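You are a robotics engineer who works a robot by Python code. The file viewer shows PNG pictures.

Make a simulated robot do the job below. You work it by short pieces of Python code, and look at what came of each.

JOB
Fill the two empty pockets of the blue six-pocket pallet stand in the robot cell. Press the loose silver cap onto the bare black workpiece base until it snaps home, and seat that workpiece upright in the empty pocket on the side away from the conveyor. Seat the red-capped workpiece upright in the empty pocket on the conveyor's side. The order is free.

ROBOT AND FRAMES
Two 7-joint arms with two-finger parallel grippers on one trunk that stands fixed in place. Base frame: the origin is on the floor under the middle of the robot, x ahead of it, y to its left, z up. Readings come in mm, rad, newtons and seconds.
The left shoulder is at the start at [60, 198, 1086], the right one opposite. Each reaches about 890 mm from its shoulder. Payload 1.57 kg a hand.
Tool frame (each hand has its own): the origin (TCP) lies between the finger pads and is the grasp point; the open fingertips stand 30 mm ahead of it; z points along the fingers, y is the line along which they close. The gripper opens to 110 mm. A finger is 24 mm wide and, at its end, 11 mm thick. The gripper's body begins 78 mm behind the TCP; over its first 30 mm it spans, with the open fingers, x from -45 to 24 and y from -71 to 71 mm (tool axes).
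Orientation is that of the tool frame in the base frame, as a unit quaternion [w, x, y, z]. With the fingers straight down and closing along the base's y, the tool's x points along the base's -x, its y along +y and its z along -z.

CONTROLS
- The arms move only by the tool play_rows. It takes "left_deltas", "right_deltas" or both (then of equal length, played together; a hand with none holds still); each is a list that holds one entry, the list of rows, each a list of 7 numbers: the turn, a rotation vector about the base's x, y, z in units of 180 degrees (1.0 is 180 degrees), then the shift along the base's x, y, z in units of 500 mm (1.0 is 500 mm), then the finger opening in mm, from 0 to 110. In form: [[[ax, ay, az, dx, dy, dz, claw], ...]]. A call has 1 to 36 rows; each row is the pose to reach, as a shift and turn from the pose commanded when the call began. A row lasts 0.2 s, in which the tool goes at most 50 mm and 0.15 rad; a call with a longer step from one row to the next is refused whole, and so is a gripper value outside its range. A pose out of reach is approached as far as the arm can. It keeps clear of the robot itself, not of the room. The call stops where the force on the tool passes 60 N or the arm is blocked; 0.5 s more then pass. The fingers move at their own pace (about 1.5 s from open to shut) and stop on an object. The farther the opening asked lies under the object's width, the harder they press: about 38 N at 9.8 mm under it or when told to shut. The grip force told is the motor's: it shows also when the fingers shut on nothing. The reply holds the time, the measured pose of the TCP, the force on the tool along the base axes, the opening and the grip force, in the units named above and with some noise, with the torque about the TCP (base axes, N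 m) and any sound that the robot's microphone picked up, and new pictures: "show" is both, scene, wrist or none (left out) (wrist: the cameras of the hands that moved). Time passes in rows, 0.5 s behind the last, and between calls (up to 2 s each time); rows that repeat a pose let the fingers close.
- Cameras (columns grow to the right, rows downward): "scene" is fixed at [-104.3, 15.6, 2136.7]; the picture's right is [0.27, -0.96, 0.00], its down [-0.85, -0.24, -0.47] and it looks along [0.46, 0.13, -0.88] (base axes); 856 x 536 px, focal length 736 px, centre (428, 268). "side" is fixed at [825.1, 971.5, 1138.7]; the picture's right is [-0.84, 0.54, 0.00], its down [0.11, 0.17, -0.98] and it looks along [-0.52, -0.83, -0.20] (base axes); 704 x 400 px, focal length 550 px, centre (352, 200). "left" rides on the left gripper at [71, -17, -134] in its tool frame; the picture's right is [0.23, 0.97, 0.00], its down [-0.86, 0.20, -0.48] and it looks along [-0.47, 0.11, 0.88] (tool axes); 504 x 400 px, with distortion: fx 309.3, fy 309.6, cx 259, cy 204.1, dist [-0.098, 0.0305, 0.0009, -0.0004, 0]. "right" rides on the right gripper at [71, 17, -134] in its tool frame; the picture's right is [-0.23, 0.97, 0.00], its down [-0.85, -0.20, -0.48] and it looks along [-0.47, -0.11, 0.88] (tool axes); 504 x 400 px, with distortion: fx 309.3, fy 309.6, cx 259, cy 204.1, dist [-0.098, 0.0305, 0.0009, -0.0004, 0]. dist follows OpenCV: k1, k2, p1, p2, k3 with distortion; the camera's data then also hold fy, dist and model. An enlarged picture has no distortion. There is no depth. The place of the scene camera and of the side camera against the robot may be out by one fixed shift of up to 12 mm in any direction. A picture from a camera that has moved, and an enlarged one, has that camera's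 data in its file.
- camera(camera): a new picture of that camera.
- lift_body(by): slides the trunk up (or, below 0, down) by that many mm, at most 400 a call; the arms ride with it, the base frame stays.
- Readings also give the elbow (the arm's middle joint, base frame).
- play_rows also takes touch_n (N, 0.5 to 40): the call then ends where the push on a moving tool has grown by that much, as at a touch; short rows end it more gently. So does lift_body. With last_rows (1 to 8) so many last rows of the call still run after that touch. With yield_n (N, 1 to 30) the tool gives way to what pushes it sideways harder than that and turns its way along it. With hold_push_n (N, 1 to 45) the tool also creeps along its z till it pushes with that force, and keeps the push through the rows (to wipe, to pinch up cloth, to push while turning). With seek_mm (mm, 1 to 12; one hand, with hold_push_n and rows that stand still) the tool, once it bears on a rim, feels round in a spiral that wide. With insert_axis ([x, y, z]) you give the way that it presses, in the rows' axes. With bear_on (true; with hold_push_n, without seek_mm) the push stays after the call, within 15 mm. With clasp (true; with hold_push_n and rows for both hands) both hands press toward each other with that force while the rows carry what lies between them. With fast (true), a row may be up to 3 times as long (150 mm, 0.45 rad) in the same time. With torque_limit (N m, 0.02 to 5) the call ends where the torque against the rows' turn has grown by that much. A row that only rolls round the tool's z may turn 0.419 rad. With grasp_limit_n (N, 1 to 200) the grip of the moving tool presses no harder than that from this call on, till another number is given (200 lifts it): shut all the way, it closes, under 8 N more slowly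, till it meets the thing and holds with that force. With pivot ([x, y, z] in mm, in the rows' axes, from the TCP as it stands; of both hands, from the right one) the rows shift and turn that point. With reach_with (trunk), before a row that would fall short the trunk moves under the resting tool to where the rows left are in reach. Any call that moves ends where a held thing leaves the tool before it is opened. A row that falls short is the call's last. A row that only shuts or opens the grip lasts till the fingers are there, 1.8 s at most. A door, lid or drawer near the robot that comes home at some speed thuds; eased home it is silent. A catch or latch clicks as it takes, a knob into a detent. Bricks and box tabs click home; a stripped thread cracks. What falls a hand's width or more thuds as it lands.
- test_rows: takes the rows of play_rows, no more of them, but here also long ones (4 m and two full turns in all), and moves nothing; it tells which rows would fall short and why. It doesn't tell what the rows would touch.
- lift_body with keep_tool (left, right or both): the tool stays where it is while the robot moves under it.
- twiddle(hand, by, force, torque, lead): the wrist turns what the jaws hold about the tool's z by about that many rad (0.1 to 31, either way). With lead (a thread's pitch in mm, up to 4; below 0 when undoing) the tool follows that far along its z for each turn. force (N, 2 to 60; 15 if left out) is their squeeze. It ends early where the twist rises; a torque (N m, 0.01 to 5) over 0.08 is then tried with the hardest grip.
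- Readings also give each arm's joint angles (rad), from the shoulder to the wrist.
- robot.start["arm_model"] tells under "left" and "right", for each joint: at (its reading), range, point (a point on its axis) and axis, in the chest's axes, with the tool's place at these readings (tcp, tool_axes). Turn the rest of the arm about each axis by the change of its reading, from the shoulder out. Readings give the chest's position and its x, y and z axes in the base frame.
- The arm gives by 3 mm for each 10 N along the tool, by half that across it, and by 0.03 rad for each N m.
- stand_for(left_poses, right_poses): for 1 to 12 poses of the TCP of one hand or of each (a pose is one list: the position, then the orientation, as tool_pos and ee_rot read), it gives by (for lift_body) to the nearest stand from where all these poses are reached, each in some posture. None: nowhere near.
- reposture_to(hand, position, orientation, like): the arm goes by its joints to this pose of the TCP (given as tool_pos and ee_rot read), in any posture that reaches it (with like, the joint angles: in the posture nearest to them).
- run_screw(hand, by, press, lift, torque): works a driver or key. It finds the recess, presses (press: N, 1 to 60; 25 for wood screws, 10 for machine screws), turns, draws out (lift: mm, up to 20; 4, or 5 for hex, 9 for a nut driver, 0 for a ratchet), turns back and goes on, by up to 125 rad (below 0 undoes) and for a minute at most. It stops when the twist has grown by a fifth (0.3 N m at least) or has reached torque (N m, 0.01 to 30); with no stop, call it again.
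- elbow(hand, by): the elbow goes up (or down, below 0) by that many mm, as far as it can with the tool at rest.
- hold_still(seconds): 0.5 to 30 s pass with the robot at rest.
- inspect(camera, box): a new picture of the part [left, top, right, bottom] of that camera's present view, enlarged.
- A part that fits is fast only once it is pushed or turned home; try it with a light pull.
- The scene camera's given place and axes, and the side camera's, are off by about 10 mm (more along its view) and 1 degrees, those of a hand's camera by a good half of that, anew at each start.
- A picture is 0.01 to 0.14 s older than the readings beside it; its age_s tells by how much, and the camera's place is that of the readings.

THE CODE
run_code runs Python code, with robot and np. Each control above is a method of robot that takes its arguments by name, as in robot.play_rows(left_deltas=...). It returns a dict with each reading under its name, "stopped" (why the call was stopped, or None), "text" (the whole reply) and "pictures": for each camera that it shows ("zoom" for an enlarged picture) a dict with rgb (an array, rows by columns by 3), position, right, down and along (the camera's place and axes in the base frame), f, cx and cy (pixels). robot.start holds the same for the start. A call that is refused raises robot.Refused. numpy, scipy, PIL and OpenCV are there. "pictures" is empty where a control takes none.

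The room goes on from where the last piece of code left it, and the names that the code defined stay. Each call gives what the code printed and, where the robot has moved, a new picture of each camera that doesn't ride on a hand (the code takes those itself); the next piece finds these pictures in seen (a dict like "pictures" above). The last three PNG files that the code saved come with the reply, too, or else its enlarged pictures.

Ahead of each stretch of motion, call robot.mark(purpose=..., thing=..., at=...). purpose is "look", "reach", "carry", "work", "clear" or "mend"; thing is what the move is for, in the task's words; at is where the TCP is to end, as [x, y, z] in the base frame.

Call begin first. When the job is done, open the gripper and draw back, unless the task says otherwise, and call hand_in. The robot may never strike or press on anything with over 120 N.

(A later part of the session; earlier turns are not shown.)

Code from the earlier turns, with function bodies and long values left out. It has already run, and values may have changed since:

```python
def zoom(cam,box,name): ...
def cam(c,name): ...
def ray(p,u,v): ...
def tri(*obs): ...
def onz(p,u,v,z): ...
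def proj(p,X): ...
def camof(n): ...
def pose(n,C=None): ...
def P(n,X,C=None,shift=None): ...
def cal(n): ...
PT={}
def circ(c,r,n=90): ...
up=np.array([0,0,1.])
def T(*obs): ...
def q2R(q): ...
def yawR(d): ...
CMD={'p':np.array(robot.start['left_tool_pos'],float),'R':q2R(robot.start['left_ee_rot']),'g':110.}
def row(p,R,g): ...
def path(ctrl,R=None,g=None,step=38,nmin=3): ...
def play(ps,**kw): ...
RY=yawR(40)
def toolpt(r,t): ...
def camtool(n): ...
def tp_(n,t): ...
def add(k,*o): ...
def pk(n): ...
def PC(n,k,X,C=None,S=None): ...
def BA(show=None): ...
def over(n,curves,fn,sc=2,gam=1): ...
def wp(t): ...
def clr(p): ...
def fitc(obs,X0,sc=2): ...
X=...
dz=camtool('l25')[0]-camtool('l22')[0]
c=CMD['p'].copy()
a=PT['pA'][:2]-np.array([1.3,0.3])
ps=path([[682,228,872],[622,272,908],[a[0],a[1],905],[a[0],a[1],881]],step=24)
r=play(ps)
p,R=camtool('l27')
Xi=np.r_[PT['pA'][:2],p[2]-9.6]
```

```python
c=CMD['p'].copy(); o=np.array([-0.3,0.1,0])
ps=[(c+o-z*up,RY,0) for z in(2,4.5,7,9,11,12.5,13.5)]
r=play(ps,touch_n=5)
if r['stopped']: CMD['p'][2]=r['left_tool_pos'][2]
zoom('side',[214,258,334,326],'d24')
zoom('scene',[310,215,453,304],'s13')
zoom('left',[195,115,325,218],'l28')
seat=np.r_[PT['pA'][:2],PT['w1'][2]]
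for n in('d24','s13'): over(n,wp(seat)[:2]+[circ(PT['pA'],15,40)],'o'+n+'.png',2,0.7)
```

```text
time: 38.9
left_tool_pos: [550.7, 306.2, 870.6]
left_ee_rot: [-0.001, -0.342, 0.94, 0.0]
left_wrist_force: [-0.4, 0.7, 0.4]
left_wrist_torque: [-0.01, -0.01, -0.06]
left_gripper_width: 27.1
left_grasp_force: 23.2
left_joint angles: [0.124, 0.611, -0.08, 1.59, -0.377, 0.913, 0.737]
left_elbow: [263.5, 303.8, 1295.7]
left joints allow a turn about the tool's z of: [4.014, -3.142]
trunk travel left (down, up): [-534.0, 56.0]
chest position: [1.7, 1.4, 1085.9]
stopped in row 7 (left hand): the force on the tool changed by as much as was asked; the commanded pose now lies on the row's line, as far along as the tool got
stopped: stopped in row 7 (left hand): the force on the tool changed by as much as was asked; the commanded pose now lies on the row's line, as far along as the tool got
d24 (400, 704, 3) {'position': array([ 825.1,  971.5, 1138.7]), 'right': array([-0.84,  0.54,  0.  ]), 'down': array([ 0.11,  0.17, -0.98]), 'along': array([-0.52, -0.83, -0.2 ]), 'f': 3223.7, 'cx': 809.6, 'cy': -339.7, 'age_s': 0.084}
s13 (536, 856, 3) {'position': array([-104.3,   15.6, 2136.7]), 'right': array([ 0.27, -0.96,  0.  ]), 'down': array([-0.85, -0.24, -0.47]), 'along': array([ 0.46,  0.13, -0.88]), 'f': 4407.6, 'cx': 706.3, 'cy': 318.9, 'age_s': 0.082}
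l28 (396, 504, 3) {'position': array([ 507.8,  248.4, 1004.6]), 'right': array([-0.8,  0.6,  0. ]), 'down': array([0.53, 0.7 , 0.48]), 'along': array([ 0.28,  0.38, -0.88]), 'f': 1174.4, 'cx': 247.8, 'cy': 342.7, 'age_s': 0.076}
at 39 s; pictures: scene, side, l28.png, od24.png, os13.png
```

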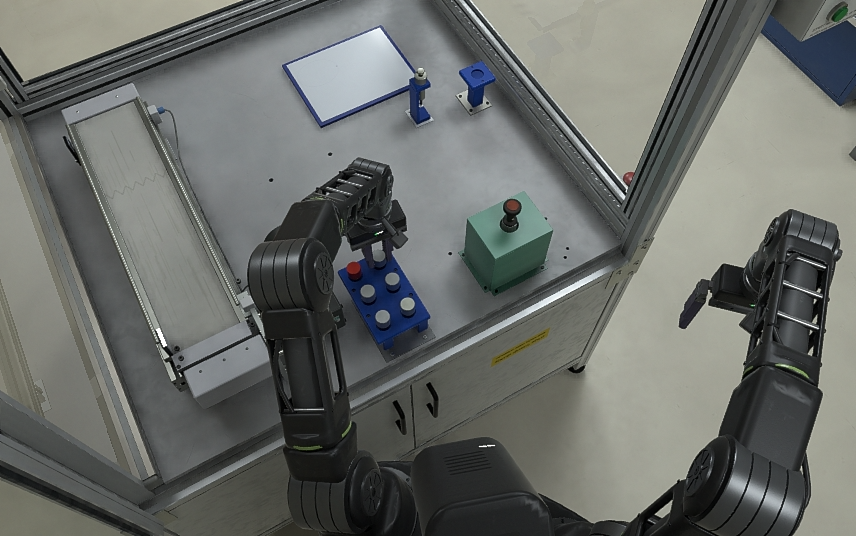

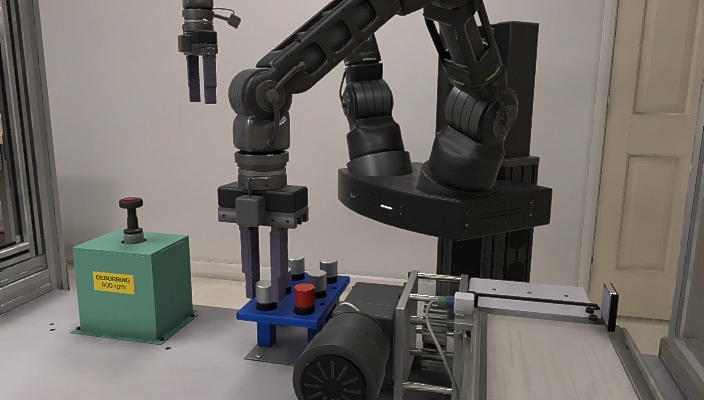

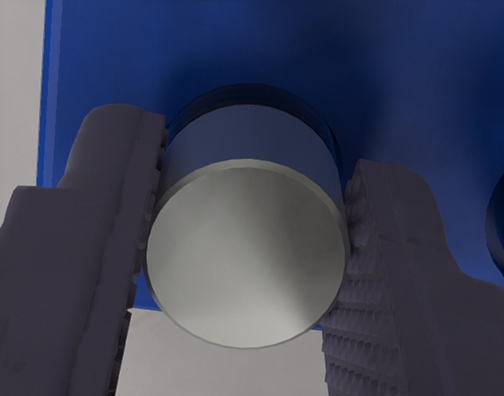

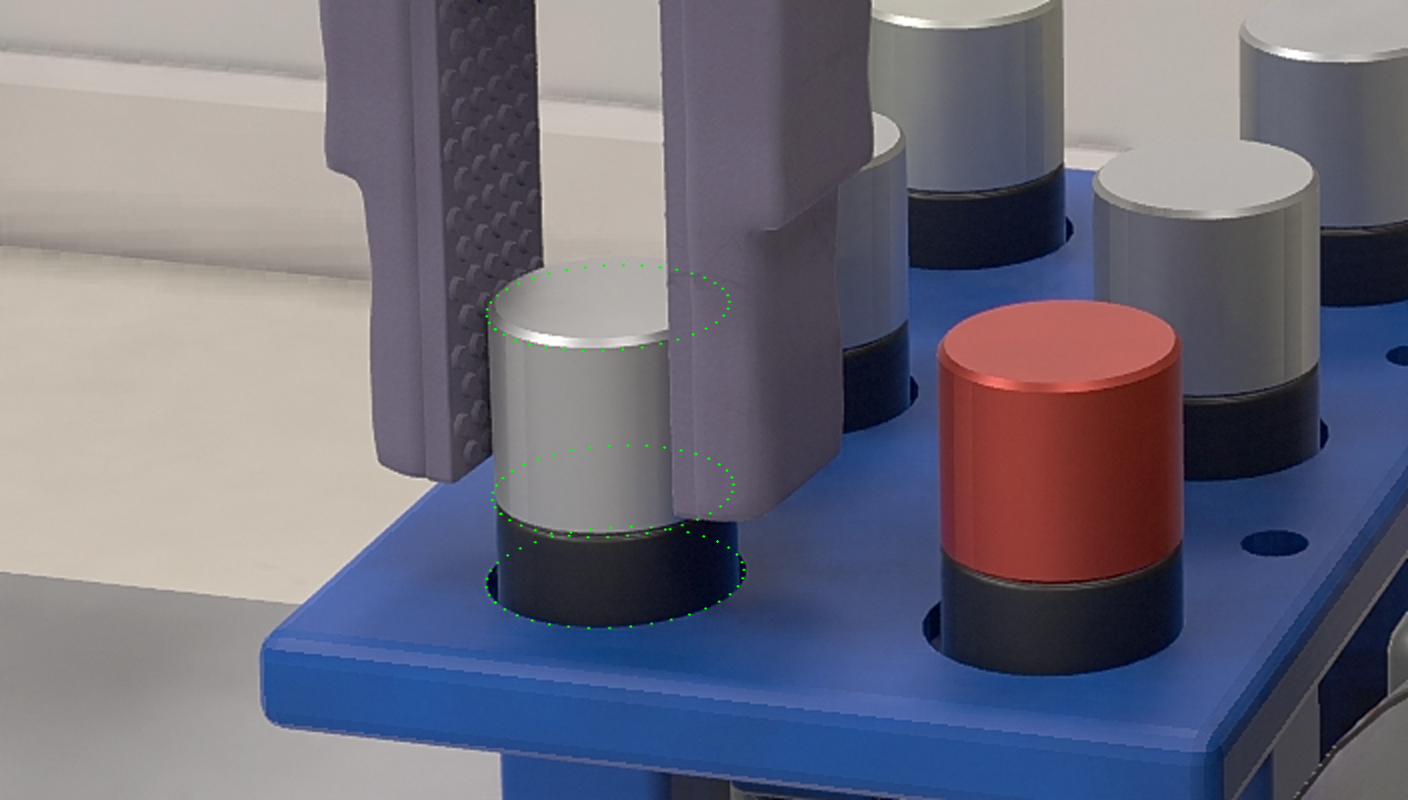

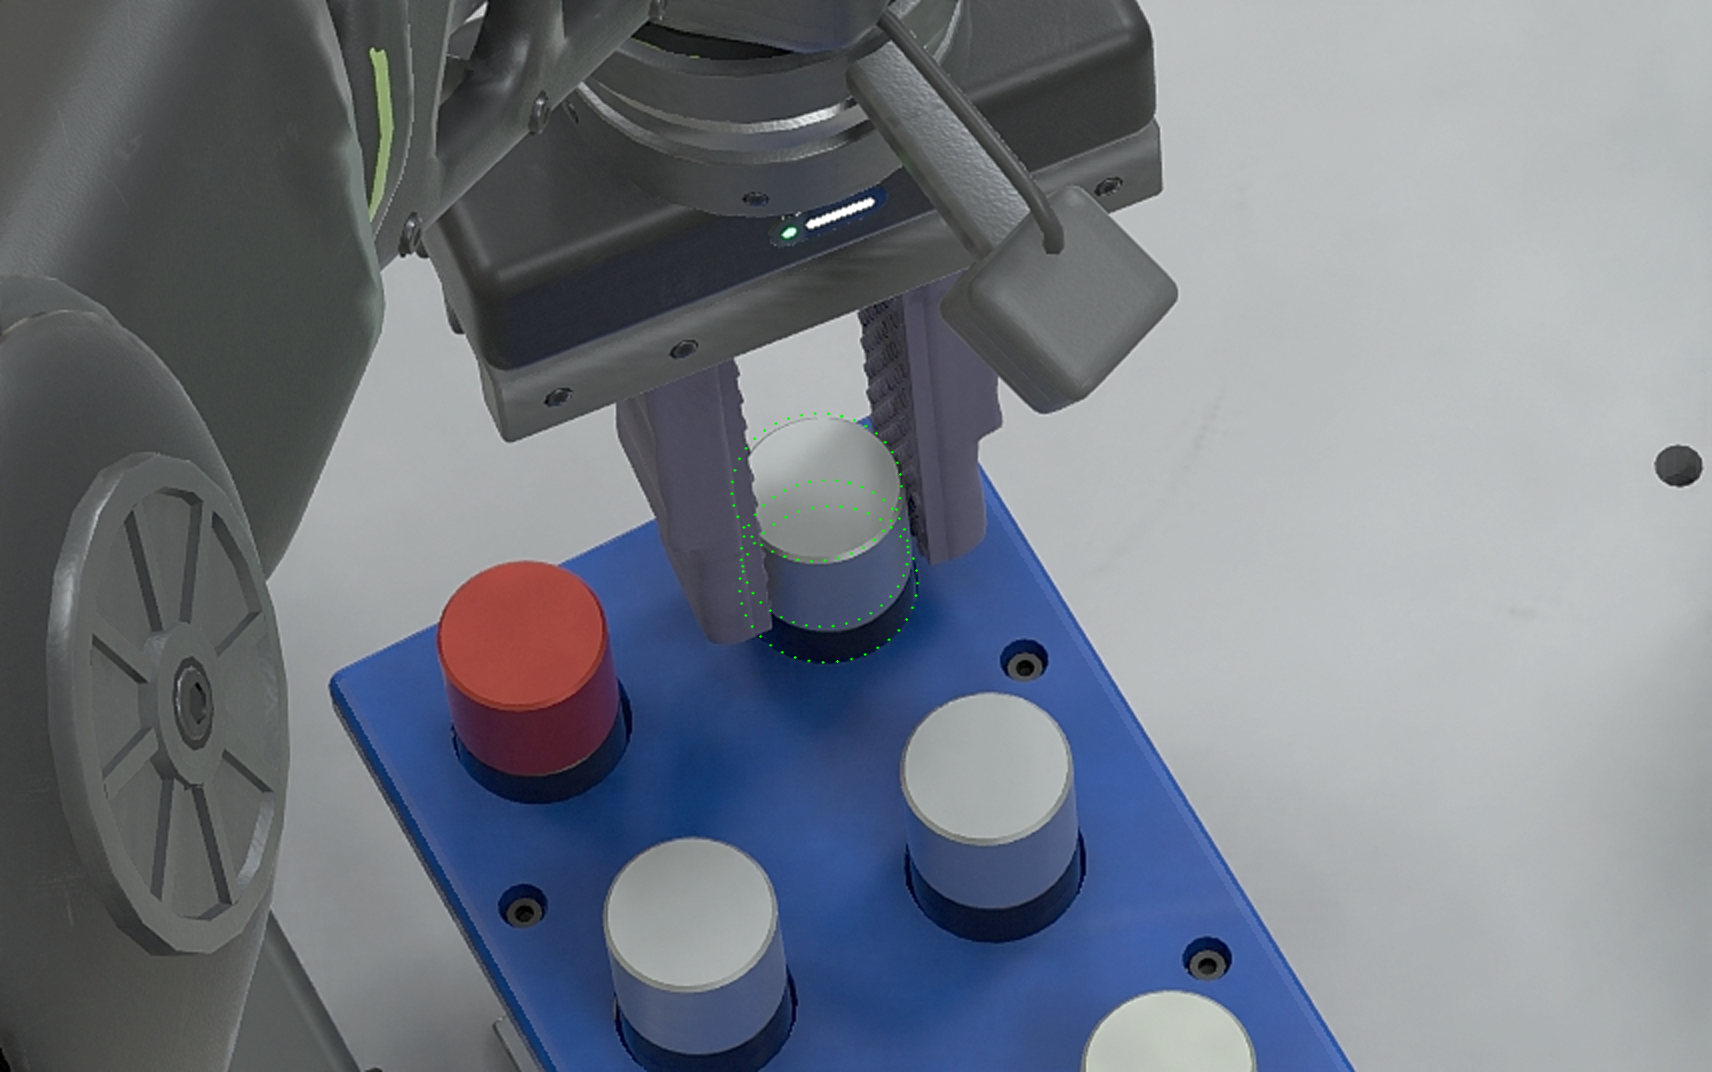

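```python
c=CMD['p'].copy(); e=[490.,345.,1020.]
robot.mark(purpose='clear',thing='silver-capped workpiece',at=e)
ps=path([[c[0],c[1],930],[c[0],c[1],980],e])
ps=[(c,RY,38)]+[(p,R,38 if p[2]<935 else 80) for p,R,_ in ps]
r=play(ps)
zoom('side',[228,250,356,330],'d25')
zoom('scene',[310,243,453,338],'s14')
for n in('d25','s14'): over(n,[],n+'.png',2,0.85)
```

```text
time: 41.7
left_tool_pos: [491.8, 346.2, 1020.4]
left_ee_rot: [-0.001, -0.342, 0.94, -0.002]
left_wrist_force: [0.1, -0.3, -0.2]
left_wrist_torque: [0.02, -0.03, -0.03]
left_gripper_width: 79.8
left_grasp_force: 0.1
left_joint angles: [0.106, 0.239, -0.084, 1.66, -0.344, 1.196, 0.627]
left_elbow: [168.8, 309.9, 1354.0]
left joints allow a turn about the tool's z of: [3.665, -2.443]
trunk travel left (down, up): [-534.0, 56.0]
chest position: [1.5, 1.5, 1085.9]
stopped: None
d25 (400, 704, 3) {'position': array([ 825.1,  971.5, 1138.7]), 'right': array([-0.84,  0.54,  0.  ]), 'down': array([ 0.11,  0.17, -0.98]), 'along': array([-0.52, -0.83, -0.2 ]), 'f': 2747.5, 'cx': 652.0, 'cy': -250.0, 'age_s': 0.104}
s14 (536, 856, 3) {'position': array([-104.3,   15.6, 2136.7]), 'right': array([ 0.27, -0.96,  0.  ]), 'down': array([-0.85, -0.24, -0.47]), 'along': array([ 0.46,  0.13, -0.88]), 'f': 4154.4, 'cx': 690.4, 'cy': 141.1, 'age_s': 0.102}
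at 42 s; pictures: scene, side, d25.png, s14.png
```

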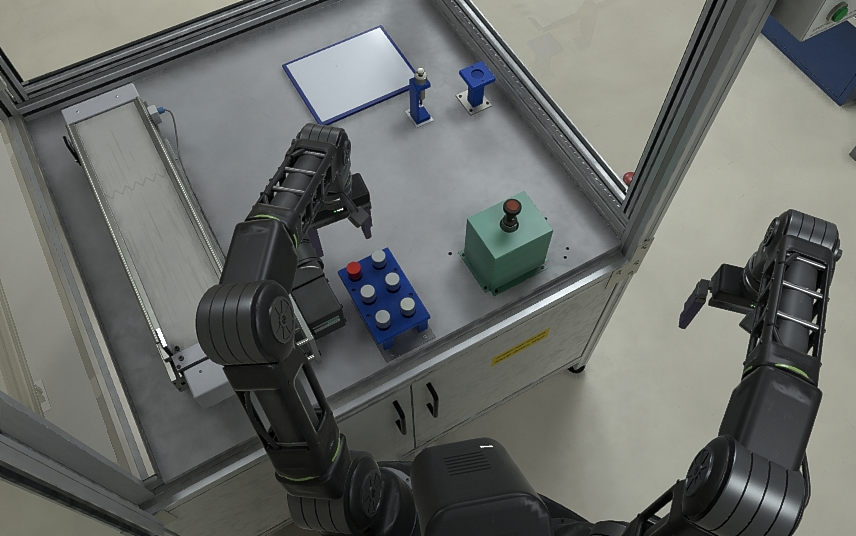

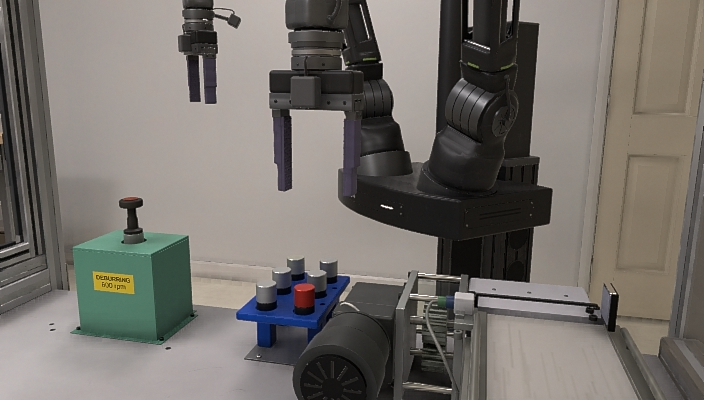

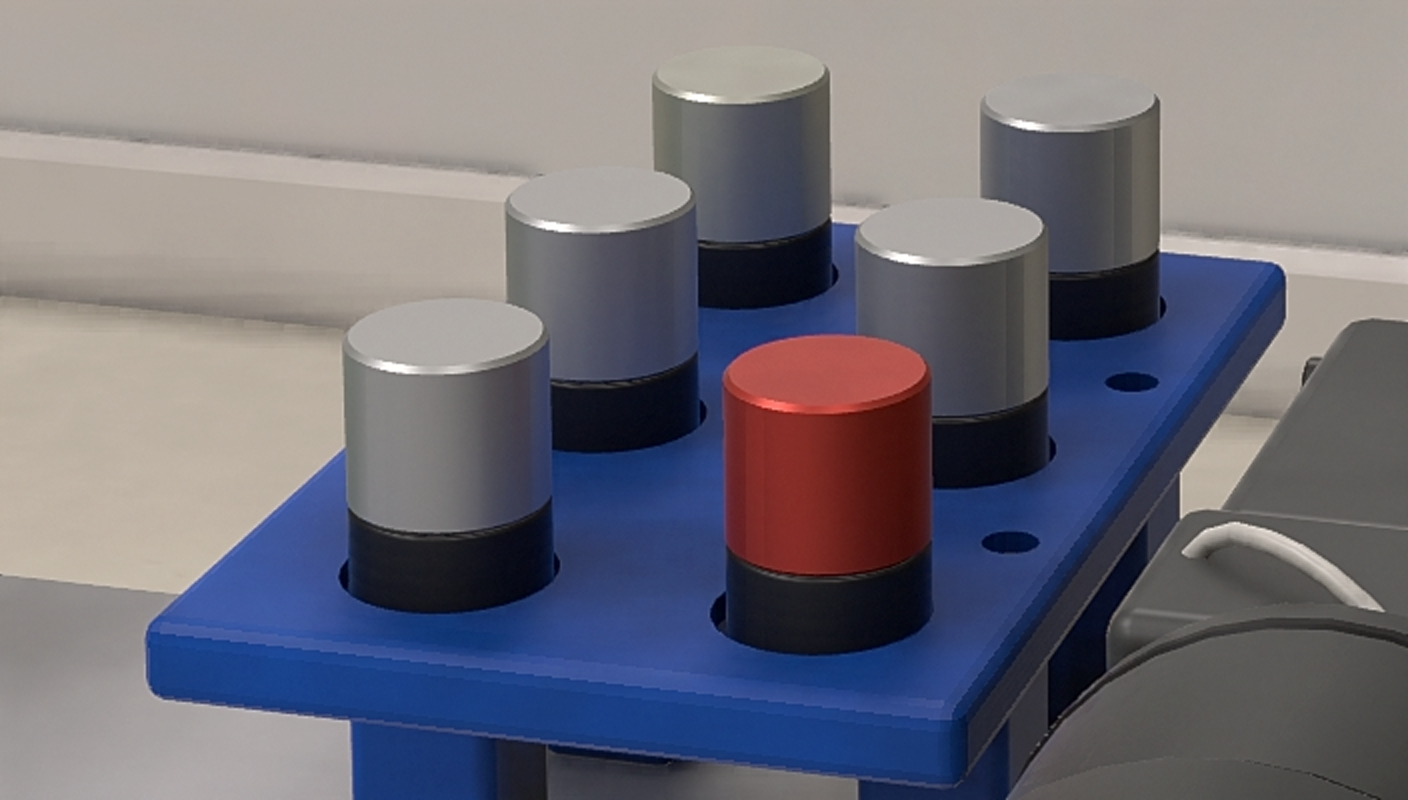

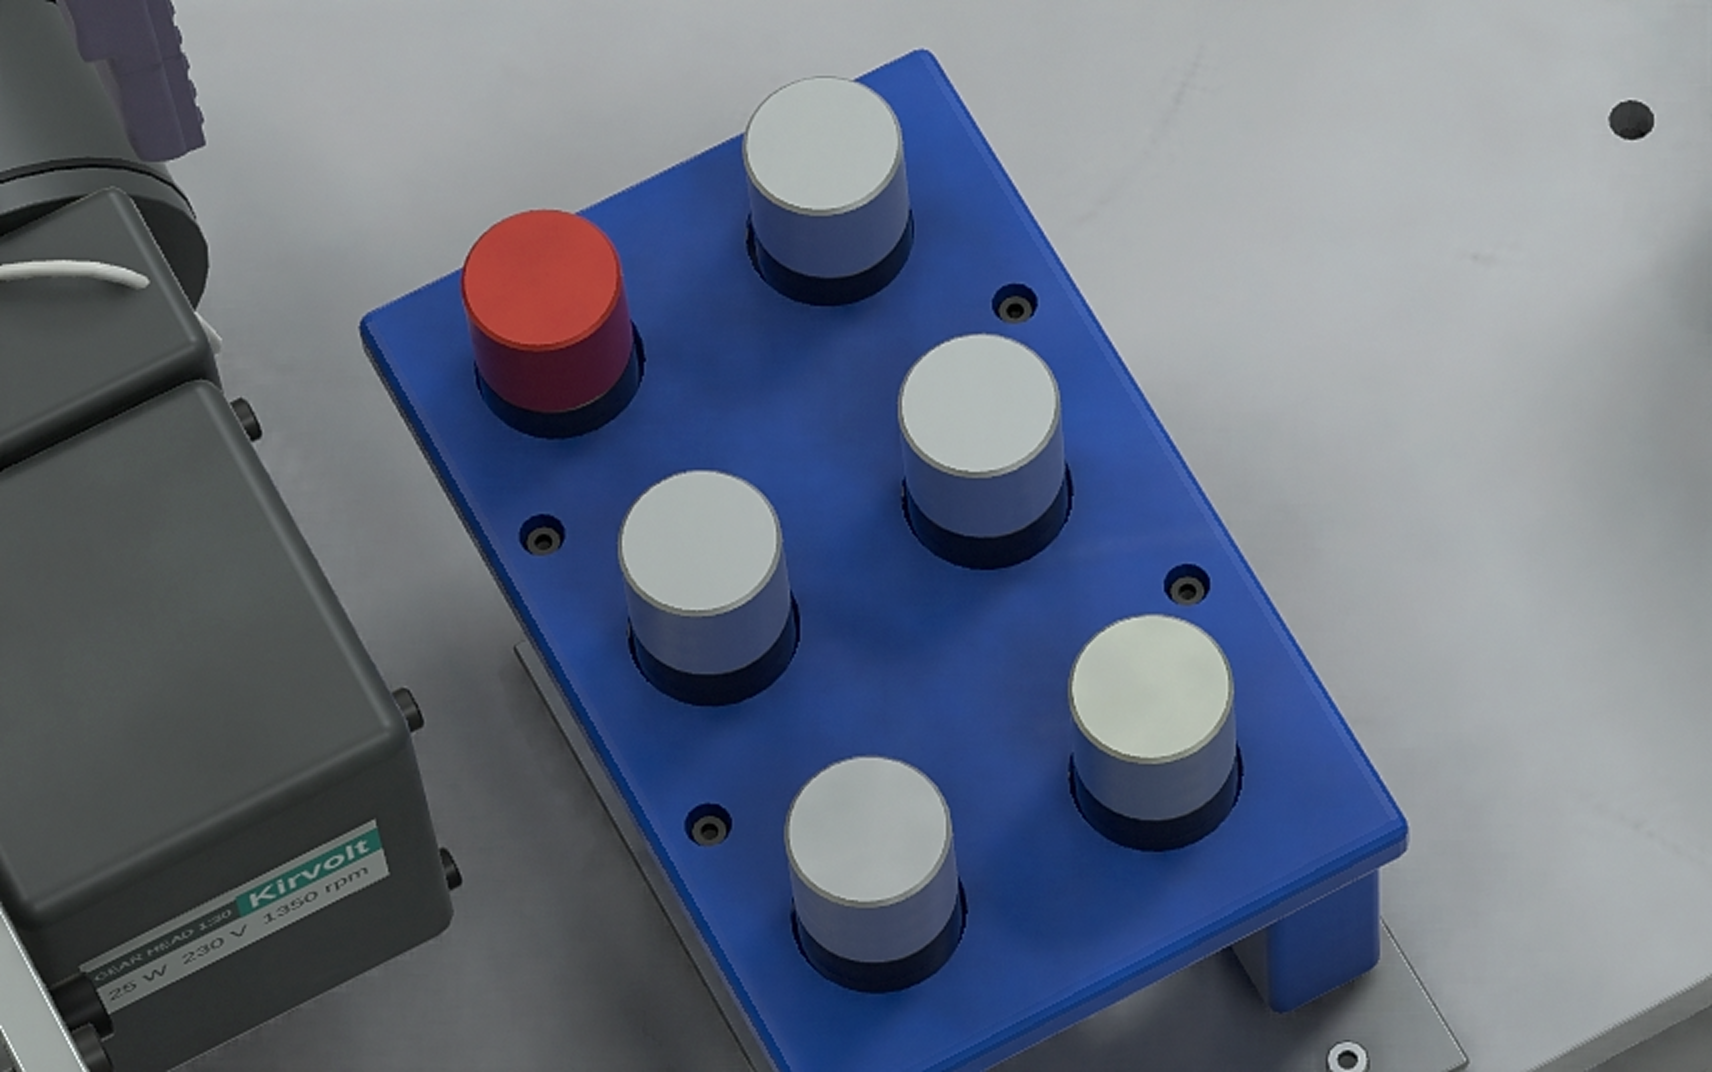

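```python
for k,s,d_ in[('silver new',(823,143.5),(446,332.5)),('red',(542,277.5),(827,370.5)),('old 1',(979,403),(601,196)),('old 2',(700.5,540.5),(951,228))]:
    print(k,*T(('s14',s[0]/2,s[1]/2),('d25',d_[0]/2,d_[1]/2)))
print(PT['pA'],PT['pB'])
```

```text
silver new [550.87 304.89 860.98] [0.05 0.05]
red [512.33 344.02 860.95] [0.07 0.07]
old 1 [509.11 263.7  860.94] [0.09 0.09]
old 2 [471.12 301.9  860.87] [0.04 0.04]
[551.78 305.91 826.78] [513.58 344.29 826.71]
at 42 s; pictures: none, as the robot has not moved
```

Request:
hand_in()

```text
Handed in.
```

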